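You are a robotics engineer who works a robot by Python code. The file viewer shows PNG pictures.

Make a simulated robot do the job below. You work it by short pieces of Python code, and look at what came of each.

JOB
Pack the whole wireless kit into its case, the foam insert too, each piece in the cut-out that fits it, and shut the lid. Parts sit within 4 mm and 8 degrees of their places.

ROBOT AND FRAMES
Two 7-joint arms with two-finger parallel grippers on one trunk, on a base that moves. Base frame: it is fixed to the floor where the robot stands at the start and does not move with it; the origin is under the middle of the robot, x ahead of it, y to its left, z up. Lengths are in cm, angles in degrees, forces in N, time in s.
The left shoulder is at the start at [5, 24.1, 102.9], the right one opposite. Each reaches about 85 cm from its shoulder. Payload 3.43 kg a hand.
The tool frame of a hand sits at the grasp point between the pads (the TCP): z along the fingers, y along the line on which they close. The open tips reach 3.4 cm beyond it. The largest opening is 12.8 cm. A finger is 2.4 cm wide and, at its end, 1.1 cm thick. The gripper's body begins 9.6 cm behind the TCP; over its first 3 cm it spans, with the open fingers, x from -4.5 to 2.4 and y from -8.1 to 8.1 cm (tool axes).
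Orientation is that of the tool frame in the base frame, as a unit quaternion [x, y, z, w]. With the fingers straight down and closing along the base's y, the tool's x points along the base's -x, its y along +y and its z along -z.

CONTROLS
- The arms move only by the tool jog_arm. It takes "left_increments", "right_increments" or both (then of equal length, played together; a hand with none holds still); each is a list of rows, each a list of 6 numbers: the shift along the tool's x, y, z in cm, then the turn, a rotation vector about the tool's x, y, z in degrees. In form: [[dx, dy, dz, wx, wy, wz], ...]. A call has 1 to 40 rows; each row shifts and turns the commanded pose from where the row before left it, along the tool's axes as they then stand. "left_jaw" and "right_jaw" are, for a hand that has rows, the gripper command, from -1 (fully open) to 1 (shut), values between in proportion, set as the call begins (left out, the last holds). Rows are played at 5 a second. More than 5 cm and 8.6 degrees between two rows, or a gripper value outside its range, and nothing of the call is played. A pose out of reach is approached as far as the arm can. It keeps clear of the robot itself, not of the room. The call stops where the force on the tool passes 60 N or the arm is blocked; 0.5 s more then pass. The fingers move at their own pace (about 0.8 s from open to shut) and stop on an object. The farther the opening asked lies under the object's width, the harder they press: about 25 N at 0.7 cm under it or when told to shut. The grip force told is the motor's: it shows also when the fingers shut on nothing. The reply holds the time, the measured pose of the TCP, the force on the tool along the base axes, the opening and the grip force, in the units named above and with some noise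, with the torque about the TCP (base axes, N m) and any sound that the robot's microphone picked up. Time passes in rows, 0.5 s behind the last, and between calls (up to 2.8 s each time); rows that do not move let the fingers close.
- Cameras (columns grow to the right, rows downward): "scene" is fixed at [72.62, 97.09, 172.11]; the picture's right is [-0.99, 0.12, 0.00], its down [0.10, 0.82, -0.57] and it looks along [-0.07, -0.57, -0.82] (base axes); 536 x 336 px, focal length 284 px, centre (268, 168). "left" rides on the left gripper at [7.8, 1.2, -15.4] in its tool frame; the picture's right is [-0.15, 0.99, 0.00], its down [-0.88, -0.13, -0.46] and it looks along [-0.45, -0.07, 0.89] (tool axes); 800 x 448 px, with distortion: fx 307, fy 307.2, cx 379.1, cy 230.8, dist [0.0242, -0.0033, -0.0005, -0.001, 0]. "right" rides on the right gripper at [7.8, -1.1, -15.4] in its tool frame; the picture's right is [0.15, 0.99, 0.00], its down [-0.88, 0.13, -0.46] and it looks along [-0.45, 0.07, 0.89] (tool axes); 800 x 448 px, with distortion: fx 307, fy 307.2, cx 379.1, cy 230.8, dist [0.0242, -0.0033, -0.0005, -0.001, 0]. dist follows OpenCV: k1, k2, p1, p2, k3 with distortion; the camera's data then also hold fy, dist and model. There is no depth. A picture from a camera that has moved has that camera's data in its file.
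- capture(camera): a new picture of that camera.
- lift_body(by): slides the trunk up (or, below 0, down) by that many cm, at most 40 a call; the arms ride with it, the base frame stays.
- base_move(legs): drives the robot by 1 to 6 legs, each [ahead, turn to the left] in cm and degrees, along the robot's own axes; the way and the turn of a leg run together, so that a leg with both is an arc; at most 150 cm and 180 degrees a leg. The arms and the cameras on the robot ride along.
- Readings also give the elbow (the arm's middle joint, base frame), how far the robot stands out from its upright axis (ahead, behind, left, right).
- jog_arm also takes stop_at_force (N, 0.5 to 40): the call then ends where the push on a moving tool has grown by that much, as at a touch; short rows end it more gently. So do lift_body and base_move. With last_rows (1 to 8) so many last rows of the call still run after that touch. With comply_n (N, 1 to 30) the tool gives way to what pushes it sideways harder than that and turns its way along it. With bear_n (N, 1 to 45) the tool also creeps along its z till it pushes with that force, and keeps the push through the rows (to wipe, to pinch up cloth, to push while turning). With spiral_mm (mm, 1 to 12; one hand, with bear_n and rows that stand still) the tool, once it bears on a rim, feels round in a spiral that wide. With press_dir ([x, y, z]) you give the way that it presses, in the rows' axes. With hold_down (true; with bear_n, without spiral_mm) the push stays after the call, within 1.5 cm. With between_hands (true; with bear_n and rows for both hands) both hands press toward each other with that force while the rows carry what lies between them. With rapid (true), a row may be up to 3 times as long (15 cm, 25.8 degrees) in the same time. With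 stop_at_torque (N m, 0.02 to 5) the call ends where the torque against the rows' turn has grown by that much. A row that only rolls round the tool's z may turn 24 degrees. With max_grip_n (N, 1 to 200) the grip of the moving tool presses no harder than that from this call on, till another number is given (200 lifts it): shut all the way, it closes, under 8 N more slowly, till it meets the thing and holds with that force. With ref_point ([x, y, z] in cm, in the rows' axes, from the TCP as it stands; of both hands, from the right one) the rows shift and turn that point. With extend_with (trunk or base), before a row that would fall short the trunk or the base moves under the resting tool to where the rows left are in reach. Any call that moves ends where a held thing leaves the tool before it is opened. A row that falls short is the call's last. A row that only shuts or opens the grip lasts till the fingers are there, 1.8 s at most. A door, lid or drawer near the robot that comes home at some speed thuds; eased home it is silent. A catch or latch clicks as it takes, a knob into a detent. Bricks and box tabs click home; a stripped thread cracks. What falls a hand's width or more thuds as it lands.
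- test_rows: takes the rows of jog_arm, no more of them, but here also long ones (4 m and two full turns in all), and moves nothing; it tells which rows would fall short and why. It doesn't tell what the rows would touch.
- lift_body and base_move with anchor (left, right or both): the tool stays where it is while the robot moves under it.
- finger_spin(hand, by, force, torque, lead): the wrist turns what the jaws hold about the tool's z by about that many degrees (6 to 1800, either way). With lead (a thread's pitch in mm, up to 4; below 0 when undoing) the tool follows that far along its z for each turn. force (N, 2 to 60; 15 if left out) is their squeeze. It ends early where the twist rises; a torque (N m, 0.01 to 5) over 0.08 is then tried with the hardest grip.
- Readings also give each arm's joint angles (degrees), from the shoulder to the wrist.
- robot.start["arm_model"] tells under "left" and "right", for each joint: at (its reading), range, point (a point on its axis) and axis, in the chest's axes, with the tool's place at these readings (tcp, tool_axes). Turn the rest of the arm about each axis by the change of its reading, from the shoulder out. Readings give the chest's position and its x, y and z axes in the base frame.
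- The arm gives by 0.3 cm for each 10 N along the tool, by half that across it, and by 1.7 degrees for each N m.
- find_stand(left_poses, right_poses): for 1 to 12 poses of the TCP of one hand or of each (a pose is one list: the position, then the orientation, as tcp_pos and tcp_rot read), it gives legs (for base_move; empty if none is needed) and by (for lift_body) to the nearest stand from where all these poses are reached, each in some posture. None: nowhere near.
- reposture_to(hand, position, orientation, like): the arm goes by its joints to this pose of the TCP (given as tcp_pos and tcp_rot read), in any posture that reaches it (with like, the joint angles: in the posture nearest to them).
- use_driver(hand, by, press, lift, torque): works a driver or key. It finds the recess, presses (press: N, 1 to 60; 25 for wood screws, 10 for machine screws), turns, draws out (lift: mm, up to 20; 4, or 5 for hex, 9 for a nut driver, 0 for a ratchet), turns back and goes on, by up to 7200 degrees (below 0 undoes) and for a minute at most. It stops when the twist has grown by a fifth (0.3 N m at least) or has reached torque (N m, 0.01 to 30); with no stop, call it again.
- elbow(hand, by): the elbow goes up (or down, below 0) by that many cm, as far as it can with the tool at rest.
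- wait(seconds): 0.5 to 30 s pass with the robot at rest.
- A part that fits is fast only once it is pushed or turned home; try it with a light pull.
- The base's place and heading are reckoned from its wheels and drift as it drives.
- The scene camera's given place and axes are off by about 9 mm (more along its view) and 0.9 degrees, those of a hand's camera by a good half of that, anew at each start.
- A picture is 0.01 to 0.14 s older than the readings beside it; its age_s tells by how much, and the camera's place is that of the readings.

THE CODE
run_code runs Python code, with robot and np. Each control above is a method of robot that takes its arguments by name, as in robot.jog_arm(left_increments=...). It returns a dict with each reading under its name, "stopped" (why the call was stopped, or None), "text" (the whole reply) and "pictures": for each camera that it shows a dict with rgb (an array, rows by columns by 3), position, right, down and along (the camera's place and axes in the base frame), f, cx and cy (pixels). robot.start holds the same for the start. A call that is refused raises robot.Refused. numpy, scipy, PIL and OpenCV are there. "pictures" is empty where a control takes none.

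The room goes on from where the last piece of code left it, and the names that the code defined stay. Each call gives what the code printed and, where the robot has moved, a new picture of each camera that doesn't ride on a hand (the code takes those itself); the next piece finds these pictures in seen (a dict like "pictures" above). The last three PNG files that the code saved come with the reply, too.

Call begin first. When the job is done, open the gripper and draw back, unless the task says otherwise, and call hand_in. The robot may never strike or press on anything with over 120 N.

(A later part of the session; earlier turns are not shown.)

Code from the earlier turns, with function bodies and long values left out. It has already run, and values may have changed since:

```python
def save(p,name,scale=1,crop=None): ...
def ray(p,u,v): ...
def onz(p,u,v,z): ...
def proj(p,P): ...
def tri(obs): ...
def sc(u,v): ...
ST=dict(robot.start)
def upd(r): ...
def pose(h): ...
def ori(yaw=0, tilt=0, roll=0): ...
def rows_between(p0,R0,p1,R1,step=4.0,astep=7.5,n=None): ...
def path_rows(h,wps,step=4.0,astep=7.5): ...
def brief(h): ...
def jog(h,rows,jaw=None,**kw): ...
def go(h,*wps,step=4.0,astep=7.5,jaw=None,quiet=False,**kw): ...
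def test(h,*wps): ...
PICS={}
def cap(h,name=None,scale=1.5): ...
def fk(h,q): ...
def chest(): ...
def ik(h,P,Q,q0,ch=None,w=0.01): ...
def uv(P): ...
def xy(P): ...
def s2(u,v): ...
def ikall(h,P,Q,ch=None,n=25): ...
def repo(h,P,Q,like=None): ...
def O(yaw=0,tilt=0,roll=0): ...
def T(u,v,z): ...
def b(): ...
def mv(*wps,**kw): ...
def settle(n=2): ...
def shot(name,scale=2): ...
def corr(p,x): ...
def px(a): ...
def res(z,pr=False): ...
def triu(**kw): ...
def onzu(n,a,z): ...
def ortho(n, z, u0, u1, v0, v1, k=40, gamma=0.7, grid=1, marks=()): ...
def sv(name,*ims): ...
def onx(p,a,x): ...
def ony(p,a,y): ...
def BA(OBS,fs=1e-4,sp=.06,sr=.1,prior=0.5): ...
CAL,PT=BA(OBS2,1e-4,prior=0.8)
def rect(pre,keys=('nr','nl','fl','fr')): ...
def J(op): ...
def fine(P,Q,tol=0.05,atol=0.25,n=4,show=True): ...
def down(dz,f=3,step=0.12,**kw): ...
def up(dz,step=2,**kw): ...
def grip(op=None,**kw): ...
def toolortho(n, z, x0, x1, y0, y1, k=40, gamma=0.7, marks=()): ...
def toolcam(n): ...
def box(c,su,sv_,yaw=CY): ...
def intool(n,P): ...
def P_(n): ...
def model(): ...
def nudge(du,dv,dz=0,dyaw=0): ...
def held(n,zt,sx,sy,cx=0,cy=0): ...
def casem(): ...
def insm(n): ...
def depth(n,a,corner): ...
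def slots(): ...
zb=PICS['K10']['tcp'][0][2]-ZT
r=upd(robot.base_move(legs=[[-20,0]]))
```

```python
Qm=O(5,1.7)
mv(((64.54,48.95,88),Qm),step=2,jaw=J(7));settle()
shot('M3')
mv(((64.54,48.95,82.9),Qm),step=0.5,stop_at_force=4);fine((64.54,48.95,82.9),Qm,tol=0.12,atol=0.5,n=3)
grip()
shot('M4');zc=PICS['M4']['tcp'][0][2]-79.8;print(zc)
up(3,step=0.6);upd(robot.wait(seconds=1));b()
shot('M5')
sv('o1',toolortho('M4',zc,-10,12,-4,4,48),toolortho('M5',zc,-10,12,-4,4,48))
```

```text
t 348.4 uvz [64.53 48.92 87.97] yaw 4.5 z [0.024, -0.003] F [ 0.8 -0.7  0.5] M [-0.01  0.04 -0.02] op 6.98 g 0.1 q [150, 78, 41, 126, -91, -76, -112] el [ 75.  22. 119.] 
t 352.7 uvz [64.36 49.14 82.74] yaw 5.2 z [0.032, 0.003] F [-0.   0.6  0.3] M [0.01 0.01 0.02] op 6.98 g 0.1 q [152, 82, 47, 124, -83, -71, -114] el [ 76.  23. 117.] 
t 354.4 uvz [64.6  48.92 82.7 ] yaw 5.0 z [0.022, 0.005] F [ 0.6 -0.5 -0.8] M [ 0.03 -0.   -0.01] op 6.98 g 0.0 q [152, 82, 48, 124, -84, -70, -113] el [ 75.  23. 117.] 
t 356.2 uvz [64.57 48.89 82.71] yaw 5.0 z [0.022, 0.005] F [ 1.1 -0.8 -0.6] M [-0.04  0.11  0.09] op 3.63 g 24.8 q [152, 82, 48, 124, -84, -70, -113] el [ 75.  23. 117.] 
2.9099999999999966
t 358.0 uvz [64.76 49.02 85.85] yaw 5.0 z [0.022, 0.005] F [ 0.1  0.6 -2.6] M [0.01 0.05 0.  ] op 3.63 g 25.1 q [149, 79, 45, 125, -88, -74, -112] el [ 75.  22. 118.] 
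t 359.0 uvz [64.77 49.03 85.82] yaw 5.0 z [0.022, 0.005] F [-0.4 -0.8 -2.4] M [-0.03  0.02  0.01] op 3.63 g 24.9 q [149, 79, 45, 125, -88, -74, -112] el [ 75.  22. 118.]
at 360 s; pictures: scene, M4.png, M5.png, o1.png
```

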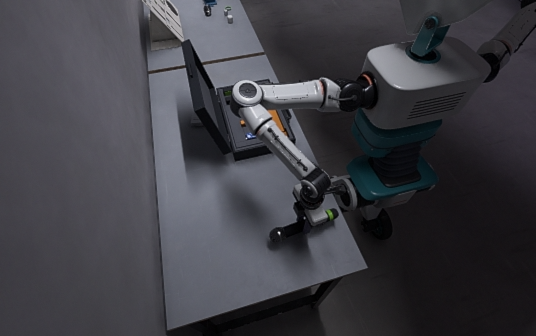

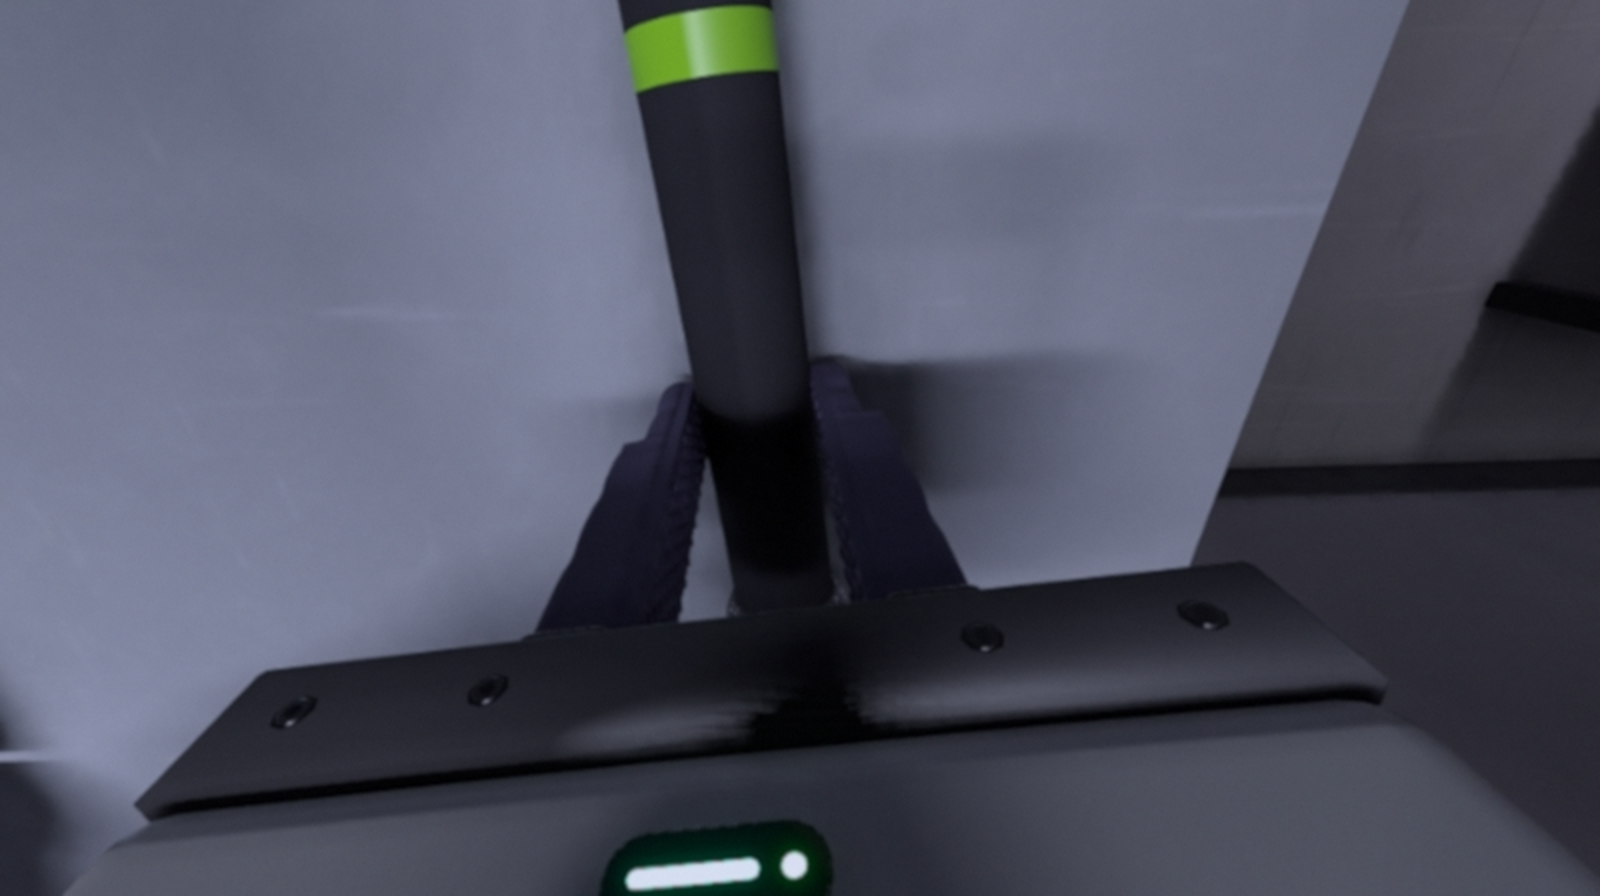

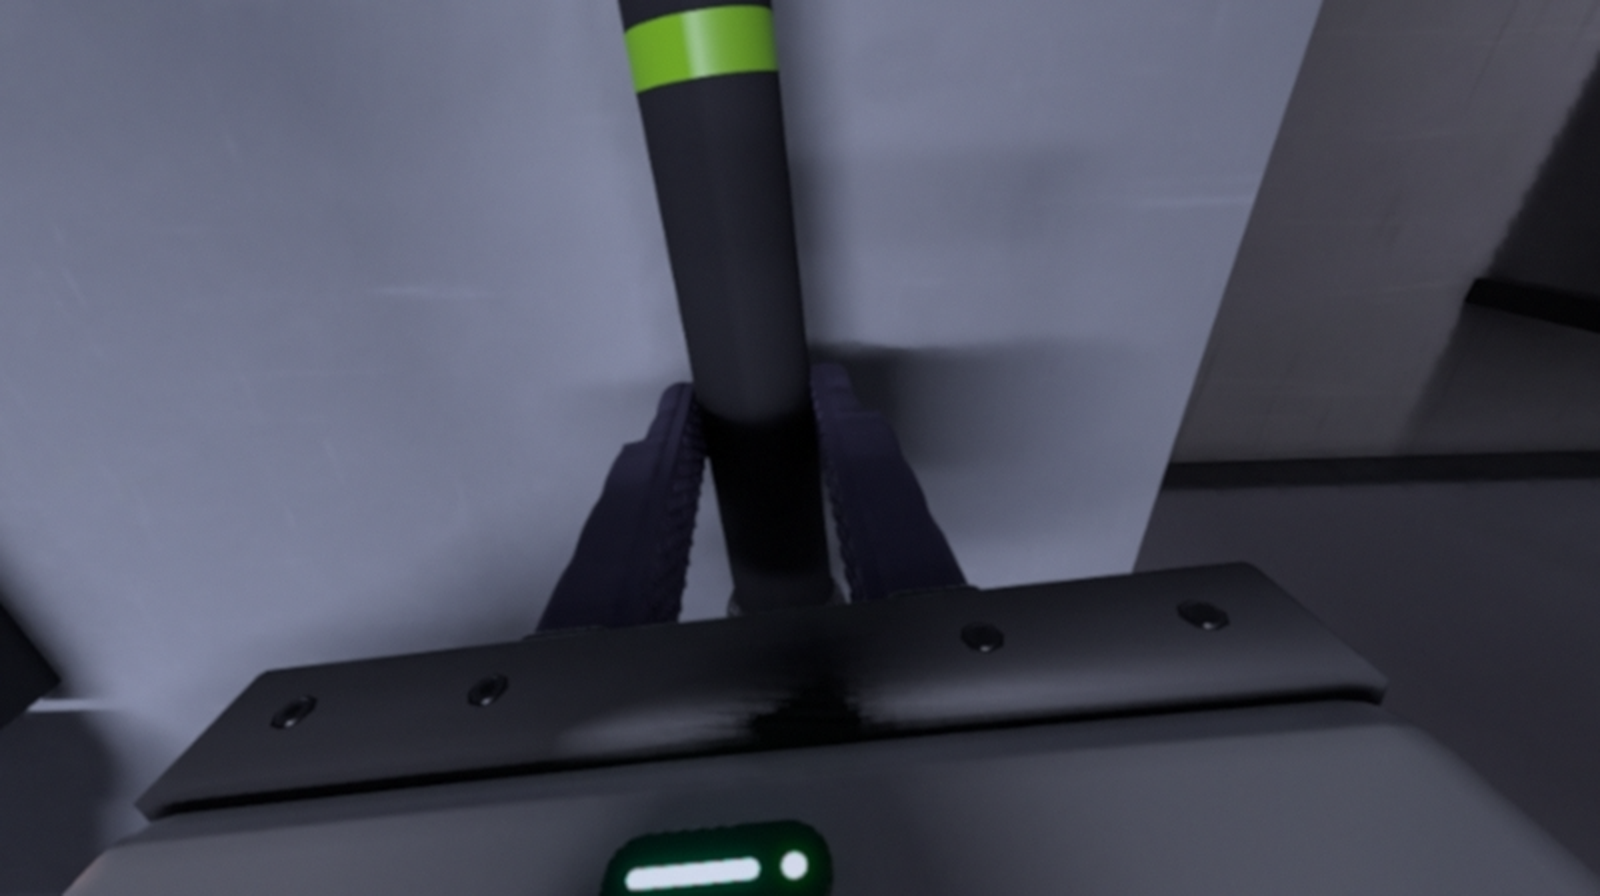

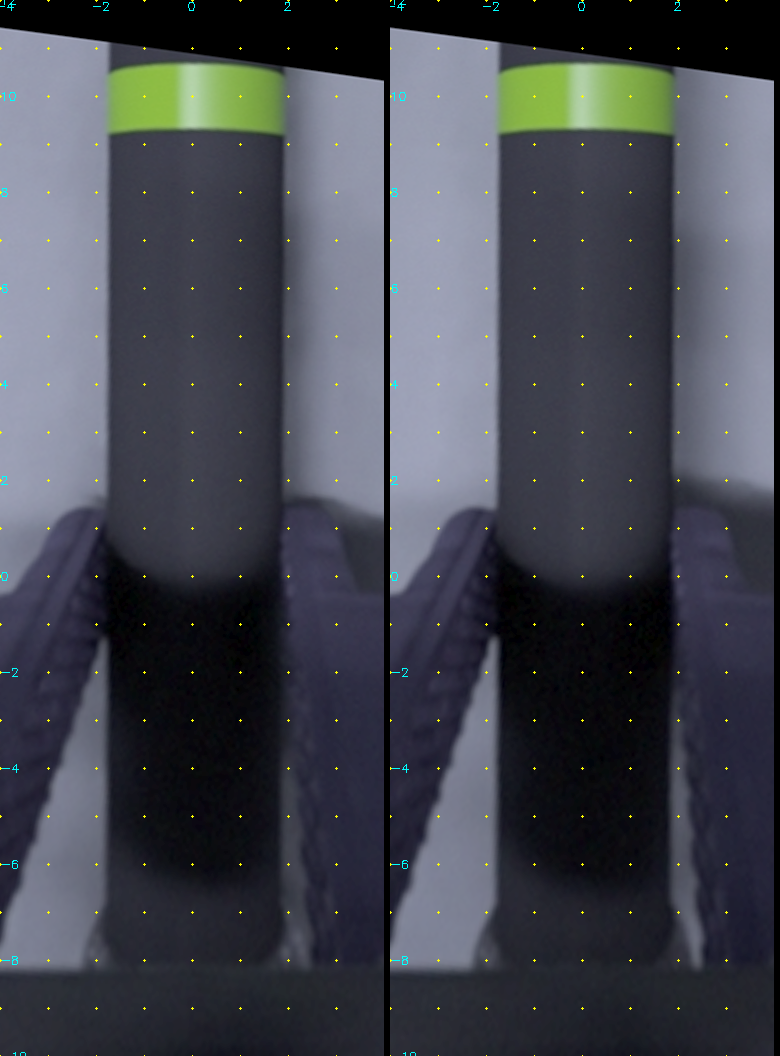

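```python
mv(((64.8,49,96),O(5,1)),((66,32,97),O(88.5)),((62,10,97),O(88.5)),((58.42,-0.5,96),O(88.5)),step=2.5,astep=6)
mv(((58.42,-0.5,93),O(88.5)),step=1);settle();b()
shot('M6')
mv(((58.42,-0.5,89.6),O(88.5)),step=0.5,stop_at_force=4);settle();b()
shot('M7')
print([ (k,PT[k]) for k in('m_nr','m_fr','m_fs','m_fl','m_nl','w_nr')])
def micm(): return [[PT['m_nr'],PT['m_fr'],PT['m_fs']],box((70.66,.16),14.86,21.92),[PT['m_nl'],PT['m_fl']]]
sv('o1',np.vstack([ortho(n,83.6,52,66,-16,14,45,marks=micm()+[held(n,2.9,24.9,3.6,.48,.07)]) for n in('M6','M7')]))
```

```text
t 364.1 uvz [65.51 29.66 97.13] yaw 88.1 z [0.001, -0.002] F [ 0.3  0.2 -3.9] M [-0.02  0.02  0.01] op 3.63 g 25.0 q [109, 31, 66, 144, -111, -85, 2] el [ 62.  -0. 122.]  left hand out of reach, approached as far as the arm can: row 21 (row 21: joint 4 at its end (1 is at the shoulder); short by 2.5 cm and 0.0 degrees)
t 364.5 uvz [65.52 29.26 97.15] yaw 88.0 z [0.001, -0.002] F [-0.  -0.7 -2.7] M [ 0.02 -0.01  0.  ] op 3.63 g 24.5 q [109, 30, 66, 144, -111, -85, 3] el [ 61.  -1. 123.]  left hand out of reach, approached as far as the arm can: row 1 (row 1: joint 4 at its end (1 is at the shoulder); short by 0.7 cm and 0.0 degrees)
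t 365.3 uvz [65.54 29.26 97.13] yaw 88.4 z [-0.006, 0.001] F [ 0.3 -0.  -2.1] M [-0.02  0.03  0.02] op 3.63 g 25.3 q [108, 31, 66, 144, -111, -85, 3] el [ 61.  -0. 123.] 
t 367.3 uvz [65.58 28.4  96.96] yaw 88.4 z [-0.01, -0.003] F [-0.8 -0.1 -2.4] M [ 0.01 -0.02 -0.02] op 3.63 g 24.7 q [108, 29, 68, 144, -111, -86, 6] el [ 60.  -1. 122.]  left hand out of reach, approached as far as the arm can: row 2 (row 2: joint 4 at its end (1 is at the shoulder); short by 0.6 cm and 0.0 degrees)
t 367.7 uvz [65.58 28.4  96.96] yaw 88.4 z [-0.012, -0.002] F [ 0.8 -0.2 -2.5] M [-0.   -0.01  0.  ] op 3.63 g 24.9 q [108, 29, 68, 144, -111, -86, 6] el [ 60.  -1. 122.] 
[('m_nr', array([ 56.05, -13.53,  83.55])), ('m_fr', array([ 59.98, -13.66,  83.56])), ('m_fs', array([60.61,  6.33, 83.49])), ('m_fl', array([61.34, 11.56, 83.57])), ('m_nl', array([56.1 , 11.77, 83.45])), ('w_nr', array([ 62.94, -10.6 ,  83.48]))]
at 368 s; pictures: scene, M6.png, M7.png, o1.png
```

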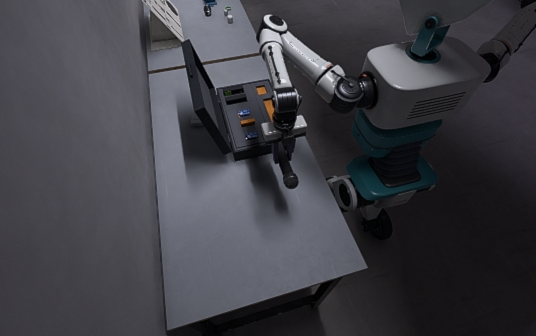

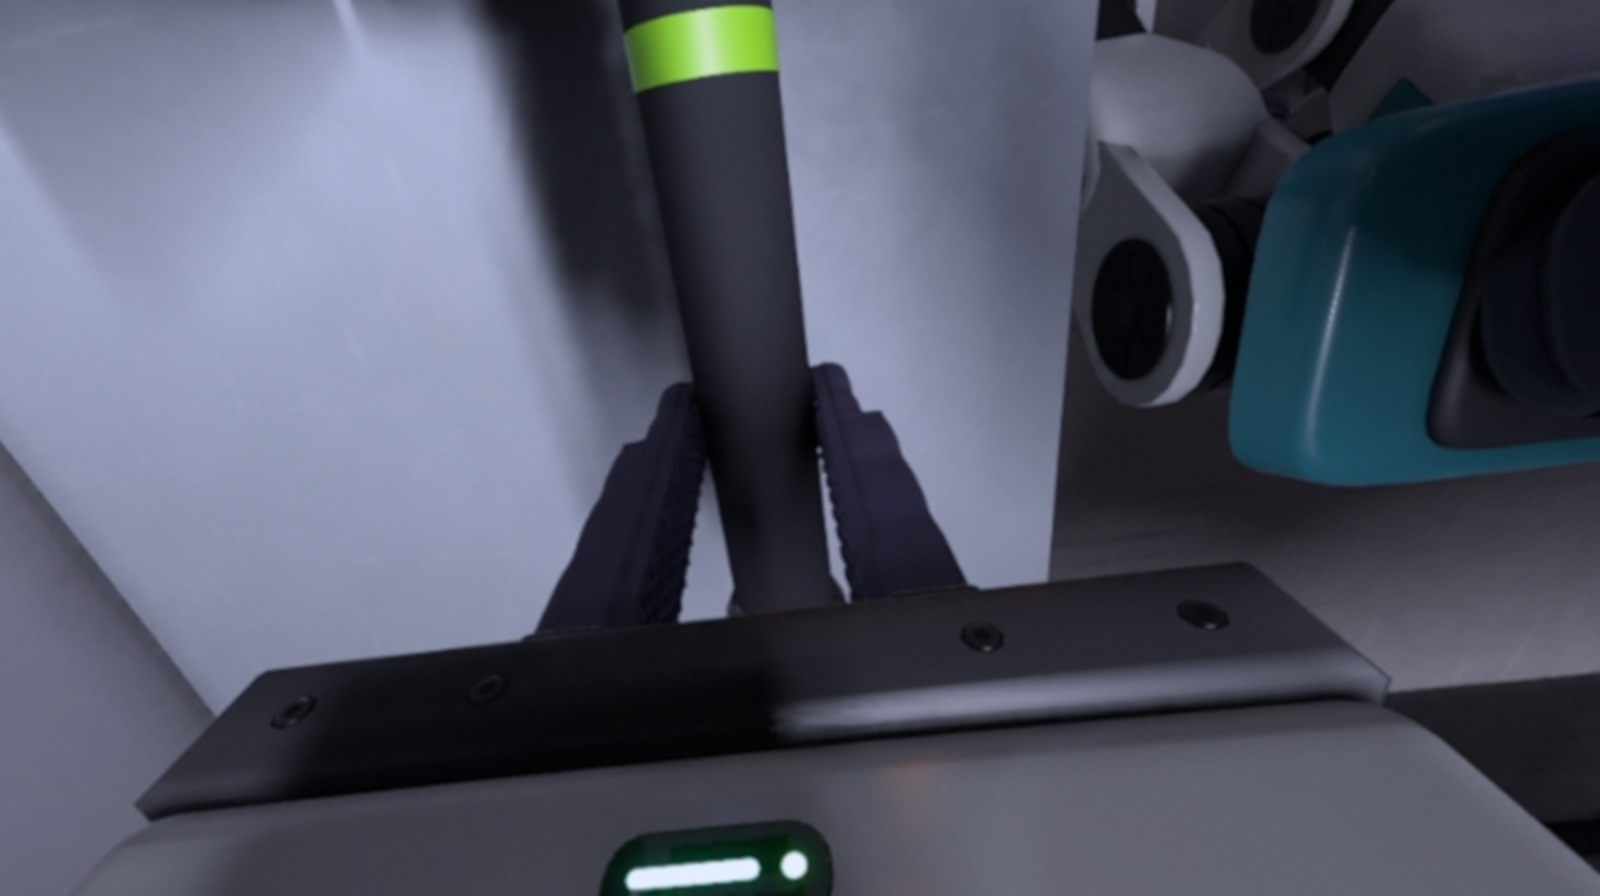

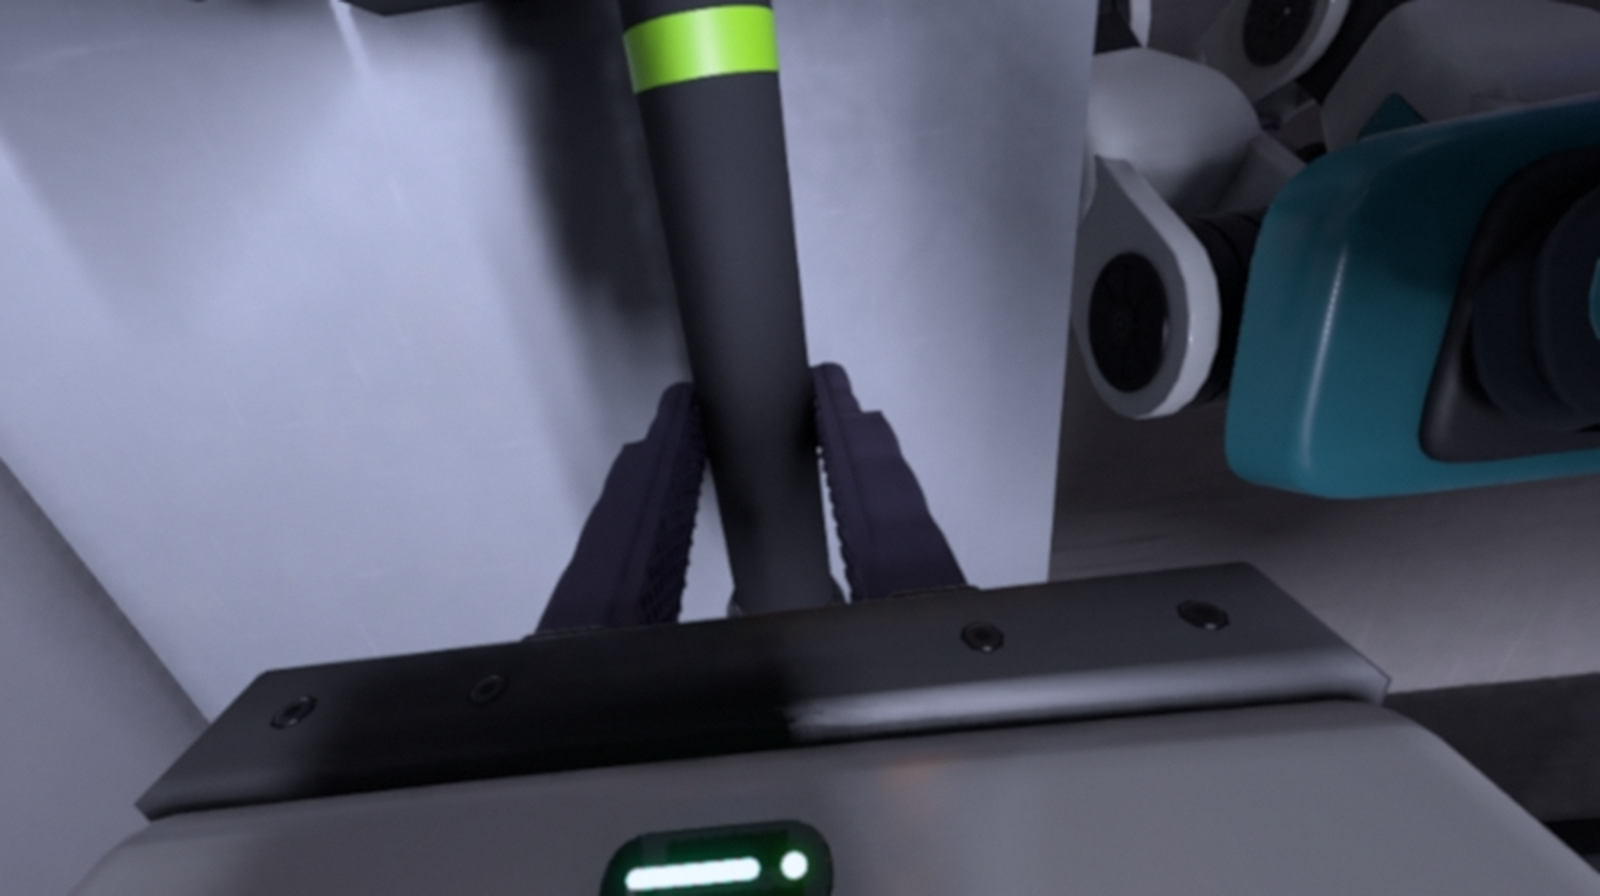

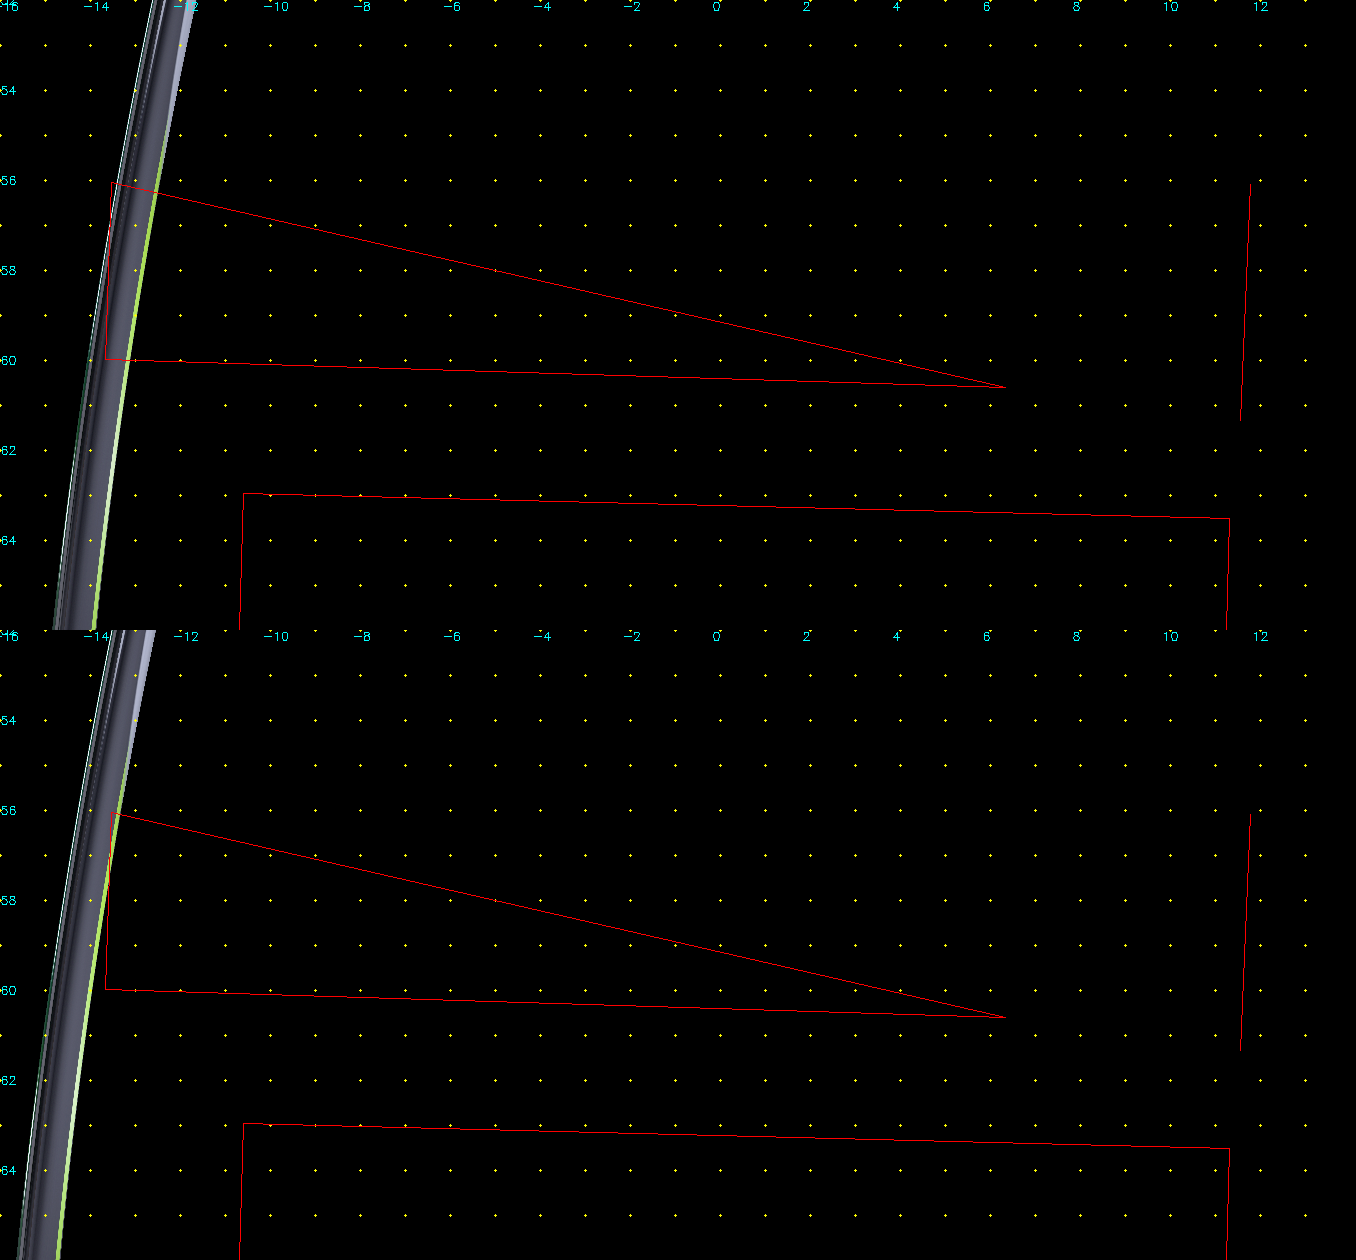

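```python
_mv=mv
def mv(*wps,**kw):
    r=_mv(*wps,**kw)
    if 'out of reach' in r['text']: raise RuntimeError('fell short')
    return r
wps=[((69.5,26,97),O(88.5)),((69,12,97),O(88.5)),((58.42,-0.5,96),O(88.5))]
t=test('left',*[(T(*p),q) for p,q in wps],(T(58.42,-0.5,87.3),O(88.5)));print(t)
assert 'every row' in t
mv(*wps,step=2.5,astep=6)
mv(((58.42,-0.5,93),O(88.5)),step=1);settle();b()
shot('M6')
mv(((58.42,-0.5,89.6),O(88.5)),step=0.5,stop_at_force=4);settle();b()
shot('M7')
def micm(): return [[PT['m_nr'],PT['m_fr']],[PT['m_fr'],PT['m_fs']],box((70.66,.16),14.86,21.92),[PT['m_nl'],PT['m_fl']]]
sv('o1',np.vstack([ortho(n,83.6,52,66,-16,14,45,marks=micm()+[held(n,2.9,24.9,3.6,.48,.07)]) for n in('M6','M7')]))
```

```text
left hand would fall short: row 3 (row 3: the arm would meet the robot's body; short by 1.0 cm and 0.0 degrees; another posture of the arm reaches the last pose; with extend_with the robot looks for a place from which the rows are in reach)
Traceback (most recent call last):
  File "code65", line 9, in <module>
    assert 'every row' in t
           ^^^^^^^^^^^^^^^^
AssertionError
at 368 s; pictures: scene
```

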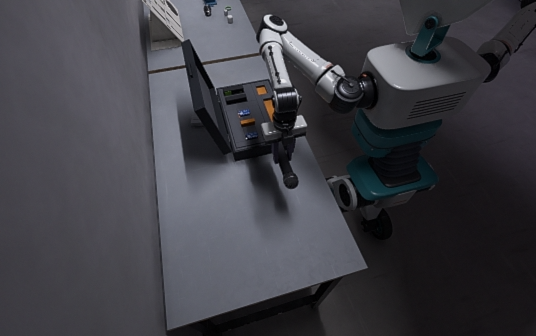

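```python
for wps in ([((69.5,26,97),O(88.5)),((68,12,96),O(88.5)),((63,3,92.5),O(88.5)),((58.42,-0.5,91.5),O(88.5))],
            [((69.5,26,97),O(88.5)),((68,12,96),O(88.5)),((63,-0.5,93),O(88.5)),((58.42,-0.5,93),O(88.5))]):
    print(test('left',*[(T(*p),q) for p,q in wps],(T(58.42,-0.5,87.3),O(88.5))))
c,C=chest()
for dv,dz in((0,0),(0,6),(12,0),(12,6),(20,0)):
    ch=(c+xy([0,dv,dz]),C)
    print(dv,dz,ik('left',T(58.42,-0.5,90),O(88.5),np.array([105,-10,100,110,-100,-80,90.]),ch))
```

```text
every row is in reach
every row is in reach
0 0 (array([ 129.36,  -21.  ,  126.68,  132.3 , -108.3 ,  -52.74,   87.38]), 0.00041062390736970107, array([ 33.55,   6.3 , 131.26]))
0 6 (array([115.34, -21.  , 127.13, 131.03, -91.67, -54.42,  78.71]), 0.0003260988476373692, array([ 34.  ,   2.72, 131.  ]))
12 0 (array([ 120.45,  -21.  ,  125.76,  107.67, -113.05,  -61.09,  108.78]), 0.0003616811867779928, array([ 31.98,  15.71, 127.41]))
12 6 (array([ 110.47,  -21.  ,  125.43,  106.6 , -102.62,  -58.93,  104.31]), 0.0002802004237795499, array([ 32.24,  13.7 , 128.7 ]))
20 0 (array([ 105.77,  -21.  ,  111.86,   87.6 , -105.91,  -75.09,  118.67]), 0.0002275432428740978, array([ 31.27,  21.  , 120.79]))
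at 368 s; pictures: scene
```

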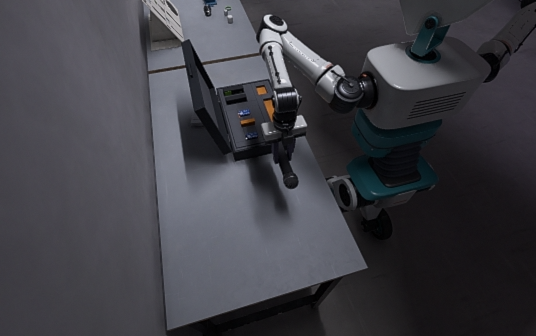

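```python
mv(((69.5,26,97),O(88.5)),((68,12,96),O(88.5)),((63,-0.5,94),O(88.5)),((58.42,-0.5,92.5),O(88.5)),step=2,astep=6);settle();b()
shot('M6')
mv(((58.42,-0.5,89.6),O(88.5)),step=0.5,stop_at_force=4);settle();b()
shot('M7')
def micm(): return [[PT['m_nr'],PT['m_fr']],[PT['m_fr'],PT['m_fs']],box((70.66,.16),14.86,21.92),[PT['m_nl'],PT['m_fl']]]
sv('o1',np.vstack([ortho(n,83.6,52,66,-16,14,45,marks=micm()+[held(n,2.9,24.9,3.6,.48,.07)]) for n in('M6','M7')]))
```

```text
t 374.4 uvz [58.31 -0.42 92.44] yaw 88.4 z [-0.002, -0.004] F [-0.2 -0.5 -2.8] M [ 0.01 -0.    0.  ] op 3.63 g 24.7 q [141, -16, 132, 132, -121, -46, 96] el [ 36.   4. 136.] 
t 374.9 uvz [58.3  -0.41 92.46] yaw 88.4 z [-0.003, -0.003] F [ 0.4 -1.1 -2.8] M [ 0.02 -0.   -0.01] op 3.63 g 24.1 q [141, -16, 132, 132, -121, -46, 96] el [ 36.   4. 136.] 
t 377.1 uvz [58.43 -0.58 89.59] yaw 88.4 z [0.001, 0.006] F [-0.3  0.4 -1.9] M [-0.   -0.01  0.02] op 3.63 g 24.5 q [138, -13, 136, 132, -117, -41, 94] el [ 38.   3. 135.] 
t 377.6 uvz [58.43 -0.57 89.6 ] yaw 88.6 z [0.001, 0.006] F [ 0.7 -0.3 -2.3] M [-0.02 -0.01  0.  ] op 3.63 g 24.5 q [138, -13, 136, 132, -117, -41, 94] el [ 38.   3. 135.]
at 378 s; pictures: scene, M6.png, M7.png, o1.png
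```

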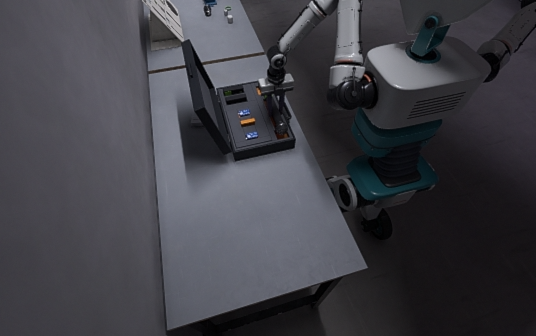

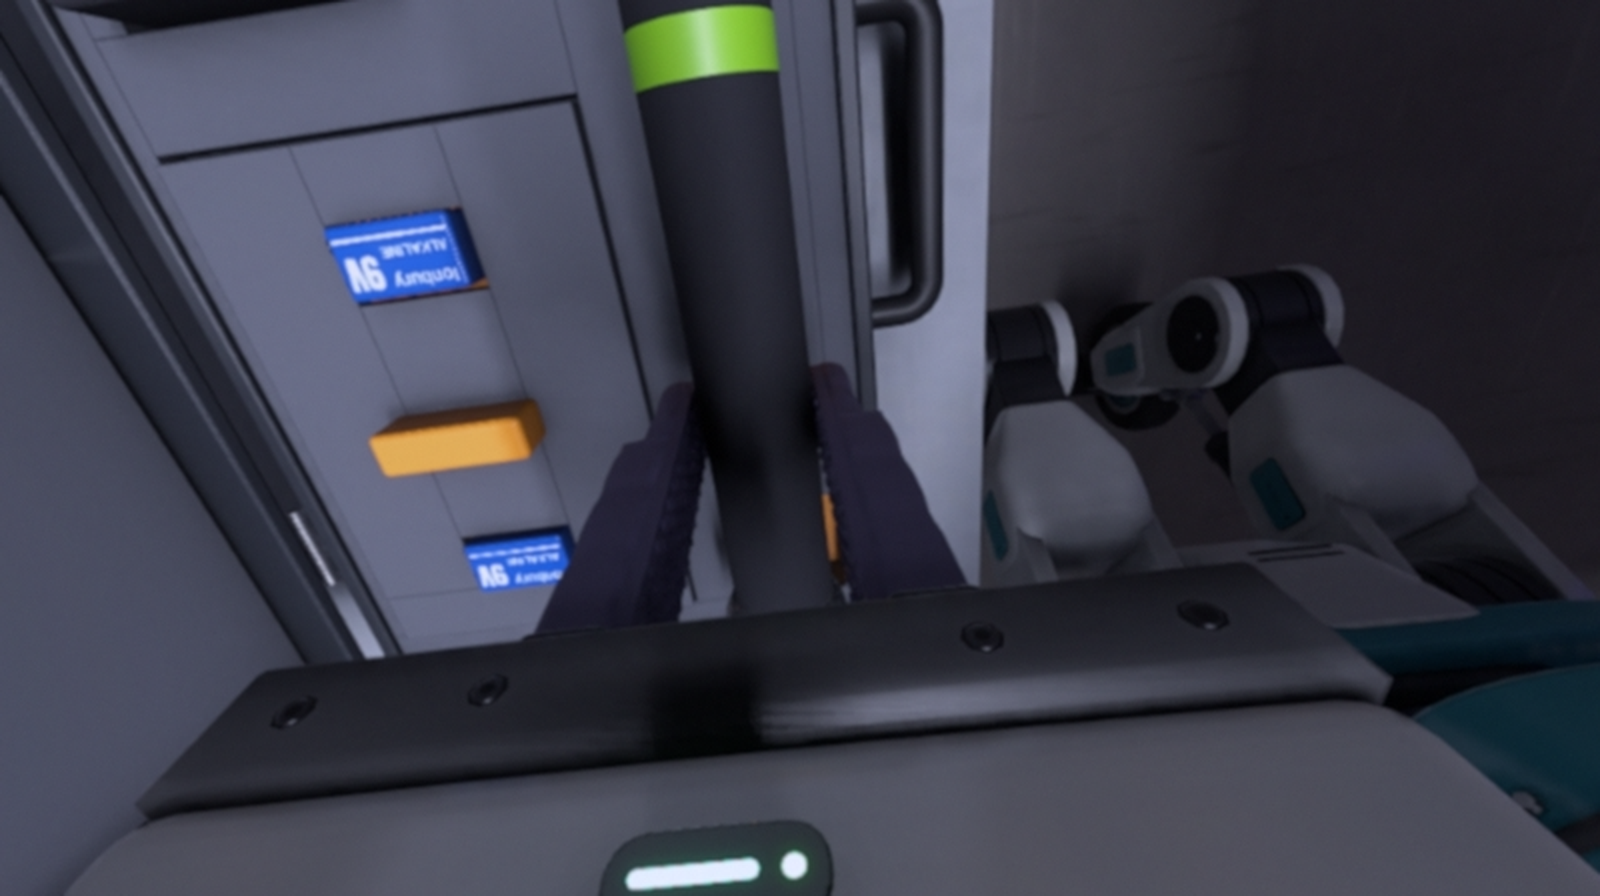

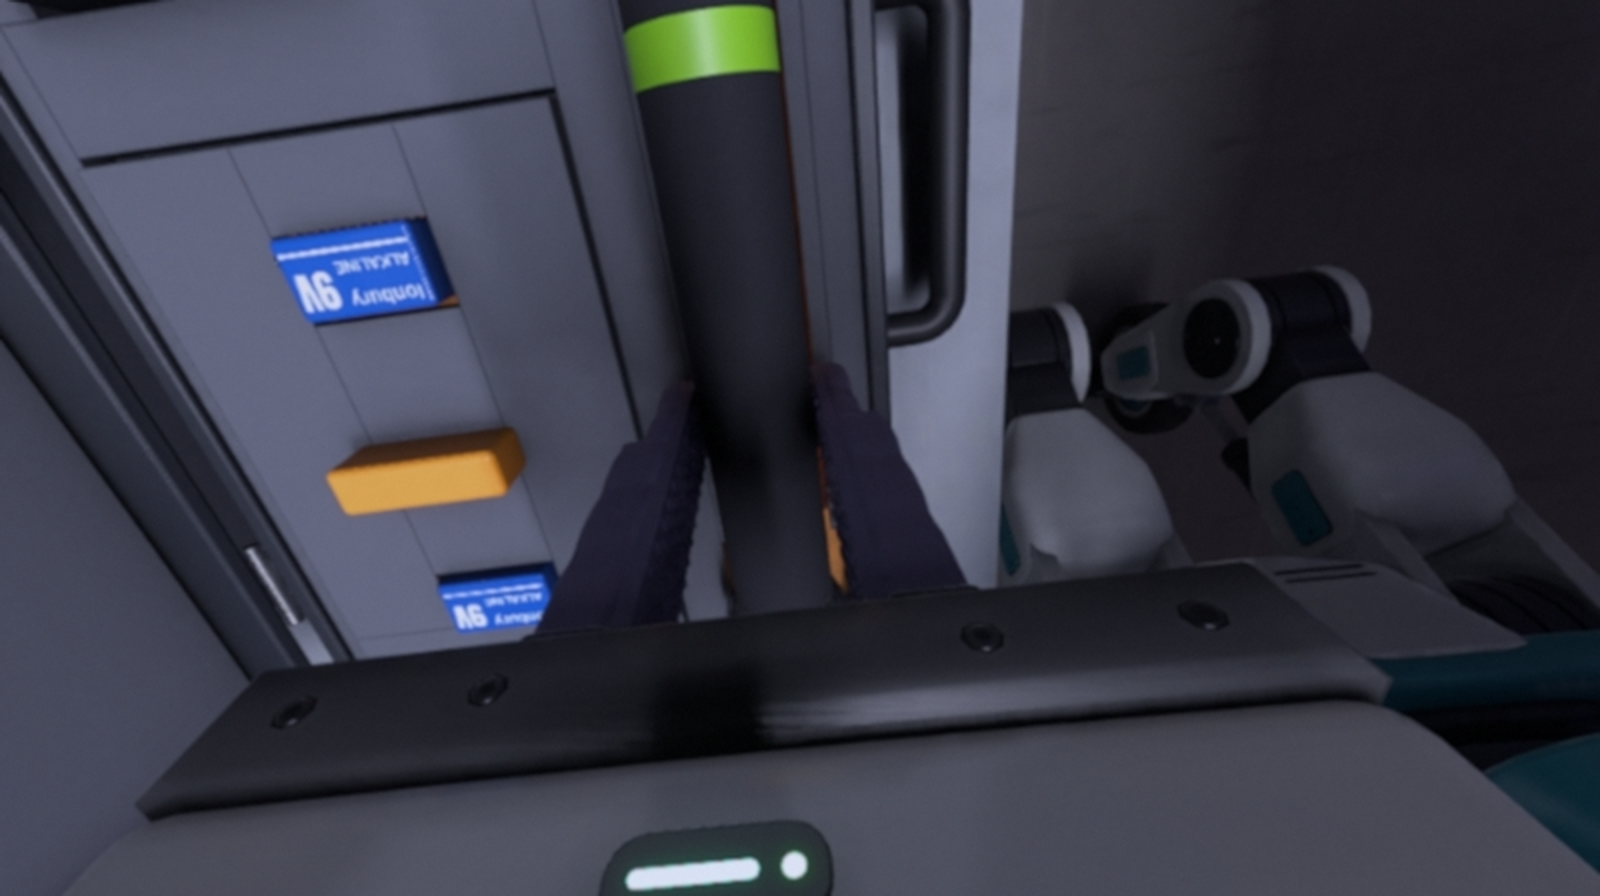

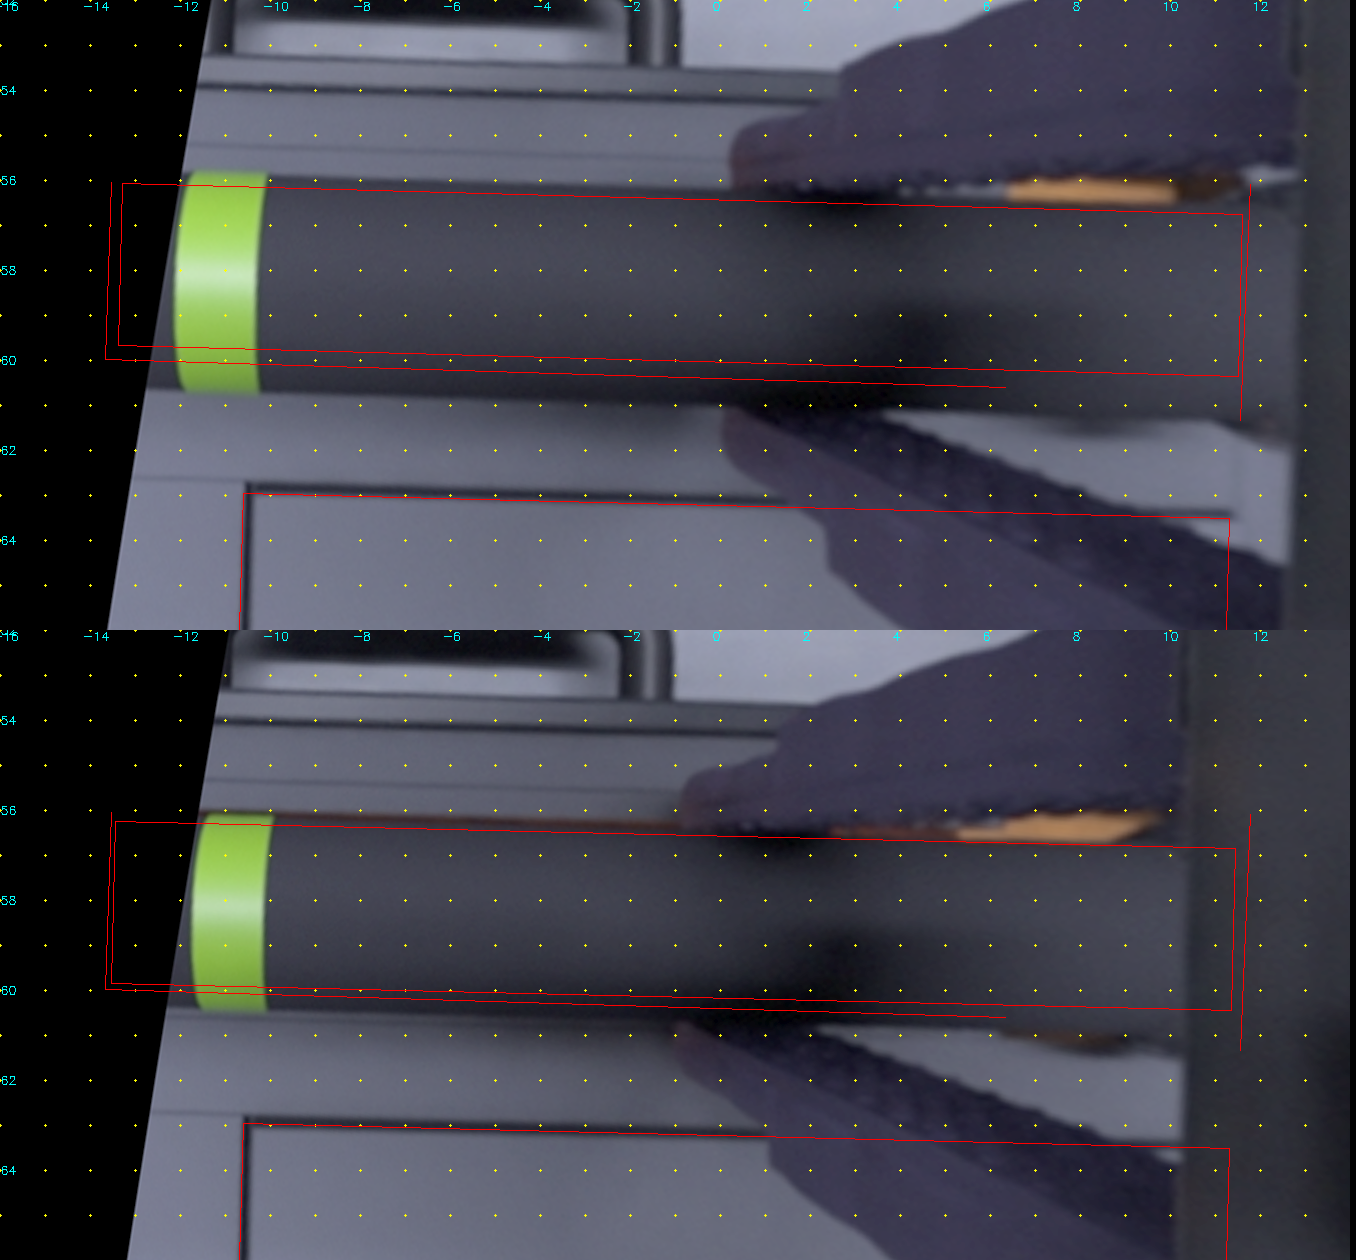

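```python
nudge(-0.13,0.08,-0.4)
down(2.4,f=4)
shot('M8')
sv('o1',ortho('M8',83.6,52,66,-16,14,45,marks=micm()+[held('M8',2.9,24.9,3.6,.48,.07)]))
```

```text
t 378.7 uvz [58.34 -0.53 89.34] yaw 88.6 z [0.001, 0.006] F [-0.5 -0.9 -2.5] M [-0.01  0.03 -0.02] op 3.63 g 24.9 q [138, -13, 136, 132, -116, -40, 93] el [ 38.   3. 135.] 
STOPPED stopped in row 20 (left hand): the force on the tool changed by as much as was asked; the commanded pose now lies on the row's line, as far along as the tool got
t 383.2 uvz [58.36 -0.43 87.44] yaw 88.6 z [0.001, 0.006] F [-0.7 -0.6 -2.4] M [ 0.    0.01 -0.01] op 3.63 g 24.6 q [135, -10, 138, 132, -112, -38, 90] el [ 39.   2. 134.] stopped in row 20 (left hand): the force on the tool changed by as much as was asked; the commanded pose now lies on the row's line, as far along as the tool got
at 384 s; pictures: scene, M8.png, o1.png
```

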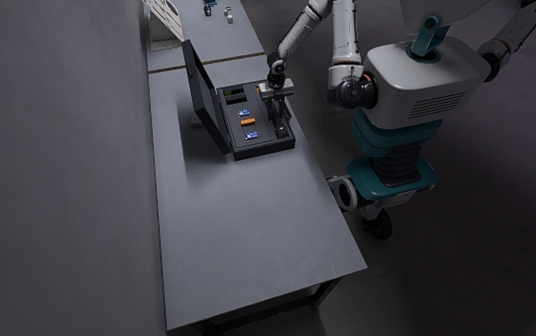

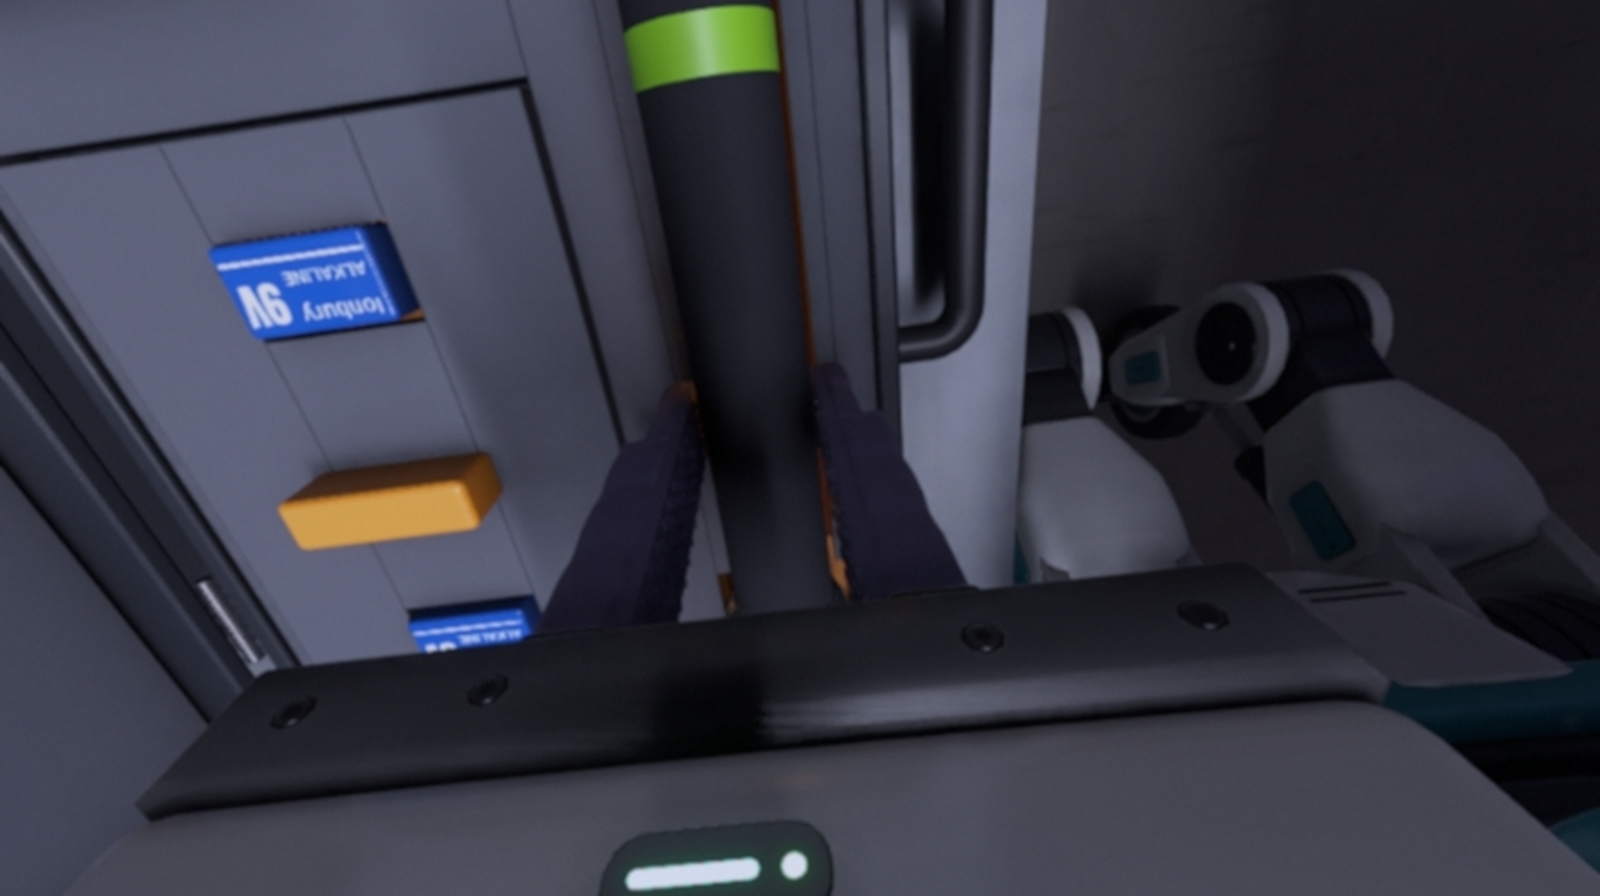

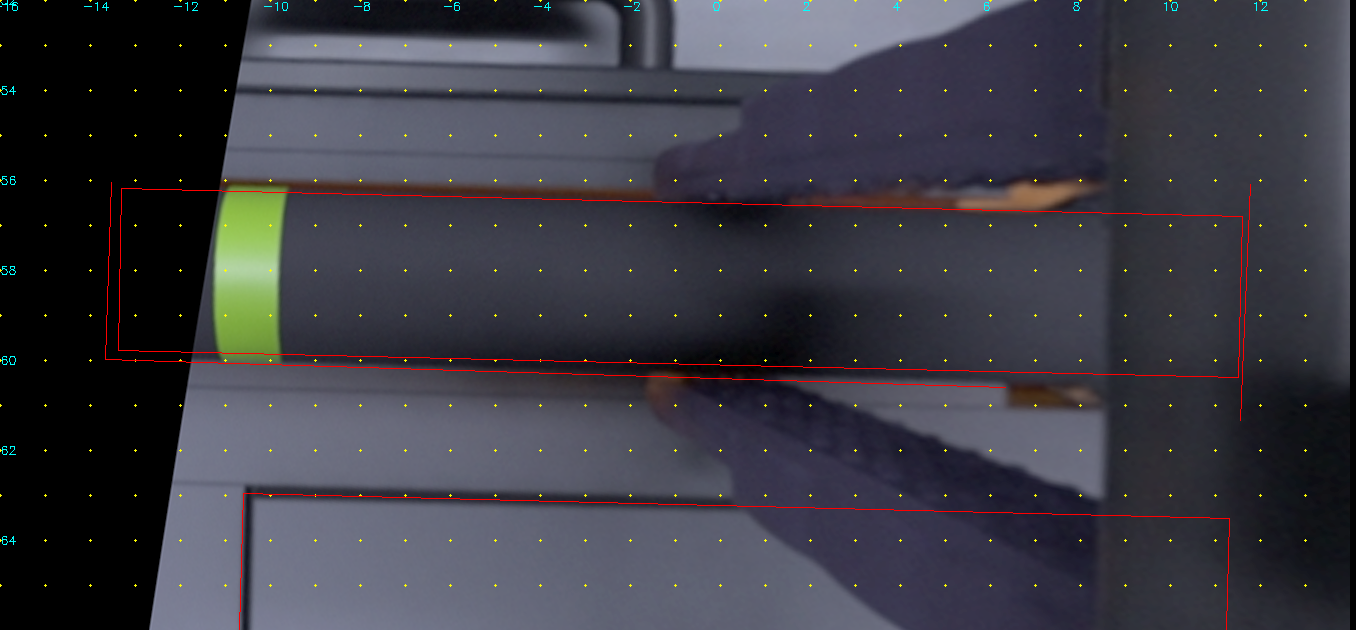

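```python
grip(4.4)
shot('M9')
up(5,step=1.2)
mv(((64,-2,96),O(80)),((66,-2,97),O(0,-8)),step=2.5,jaw=-1);settle()
shot('M10')
sv('o1',ortho('M10',83.7,52,80,-28,15,34,marks=micm()))
```

```text
t 385.3 uvz [58.36 -0.48 87.43] yaw 88.6 z [0.001, 0.006] F [0.1 0.3 0. ] M [ 0.03 -0.04  0.02] op 4.41 g 0.1 q [135, -10, 138, 132, -112, -38, 90] el [ 39.   2. 134.] 
t 387.2 uvz [58.41 -0.31 92.46] yaw 88.6 z [0.002, 0.004] F [-0.8 -0.6 -1.3] M [ 0.02 -0.01  0.  ] op 4.41 g 0.0 q [142, -16, 133, 132, -122, -45, 98] el [ 37.   5. 136.] 
t 390.4 uvz [65.79 -2.13 97.  ] yaw -0.1 z [-0.138, -0.001] F [-0.4 -0.6  0.2] M [-0.01  0.    0.  ] op 12.8 g 0.0 q [143, 0, 122, 114, -137, -60, 11] el [ 46.   5. 138.]
at 391 s; pictures: scene, M9.png, M10.png, o1.png
```

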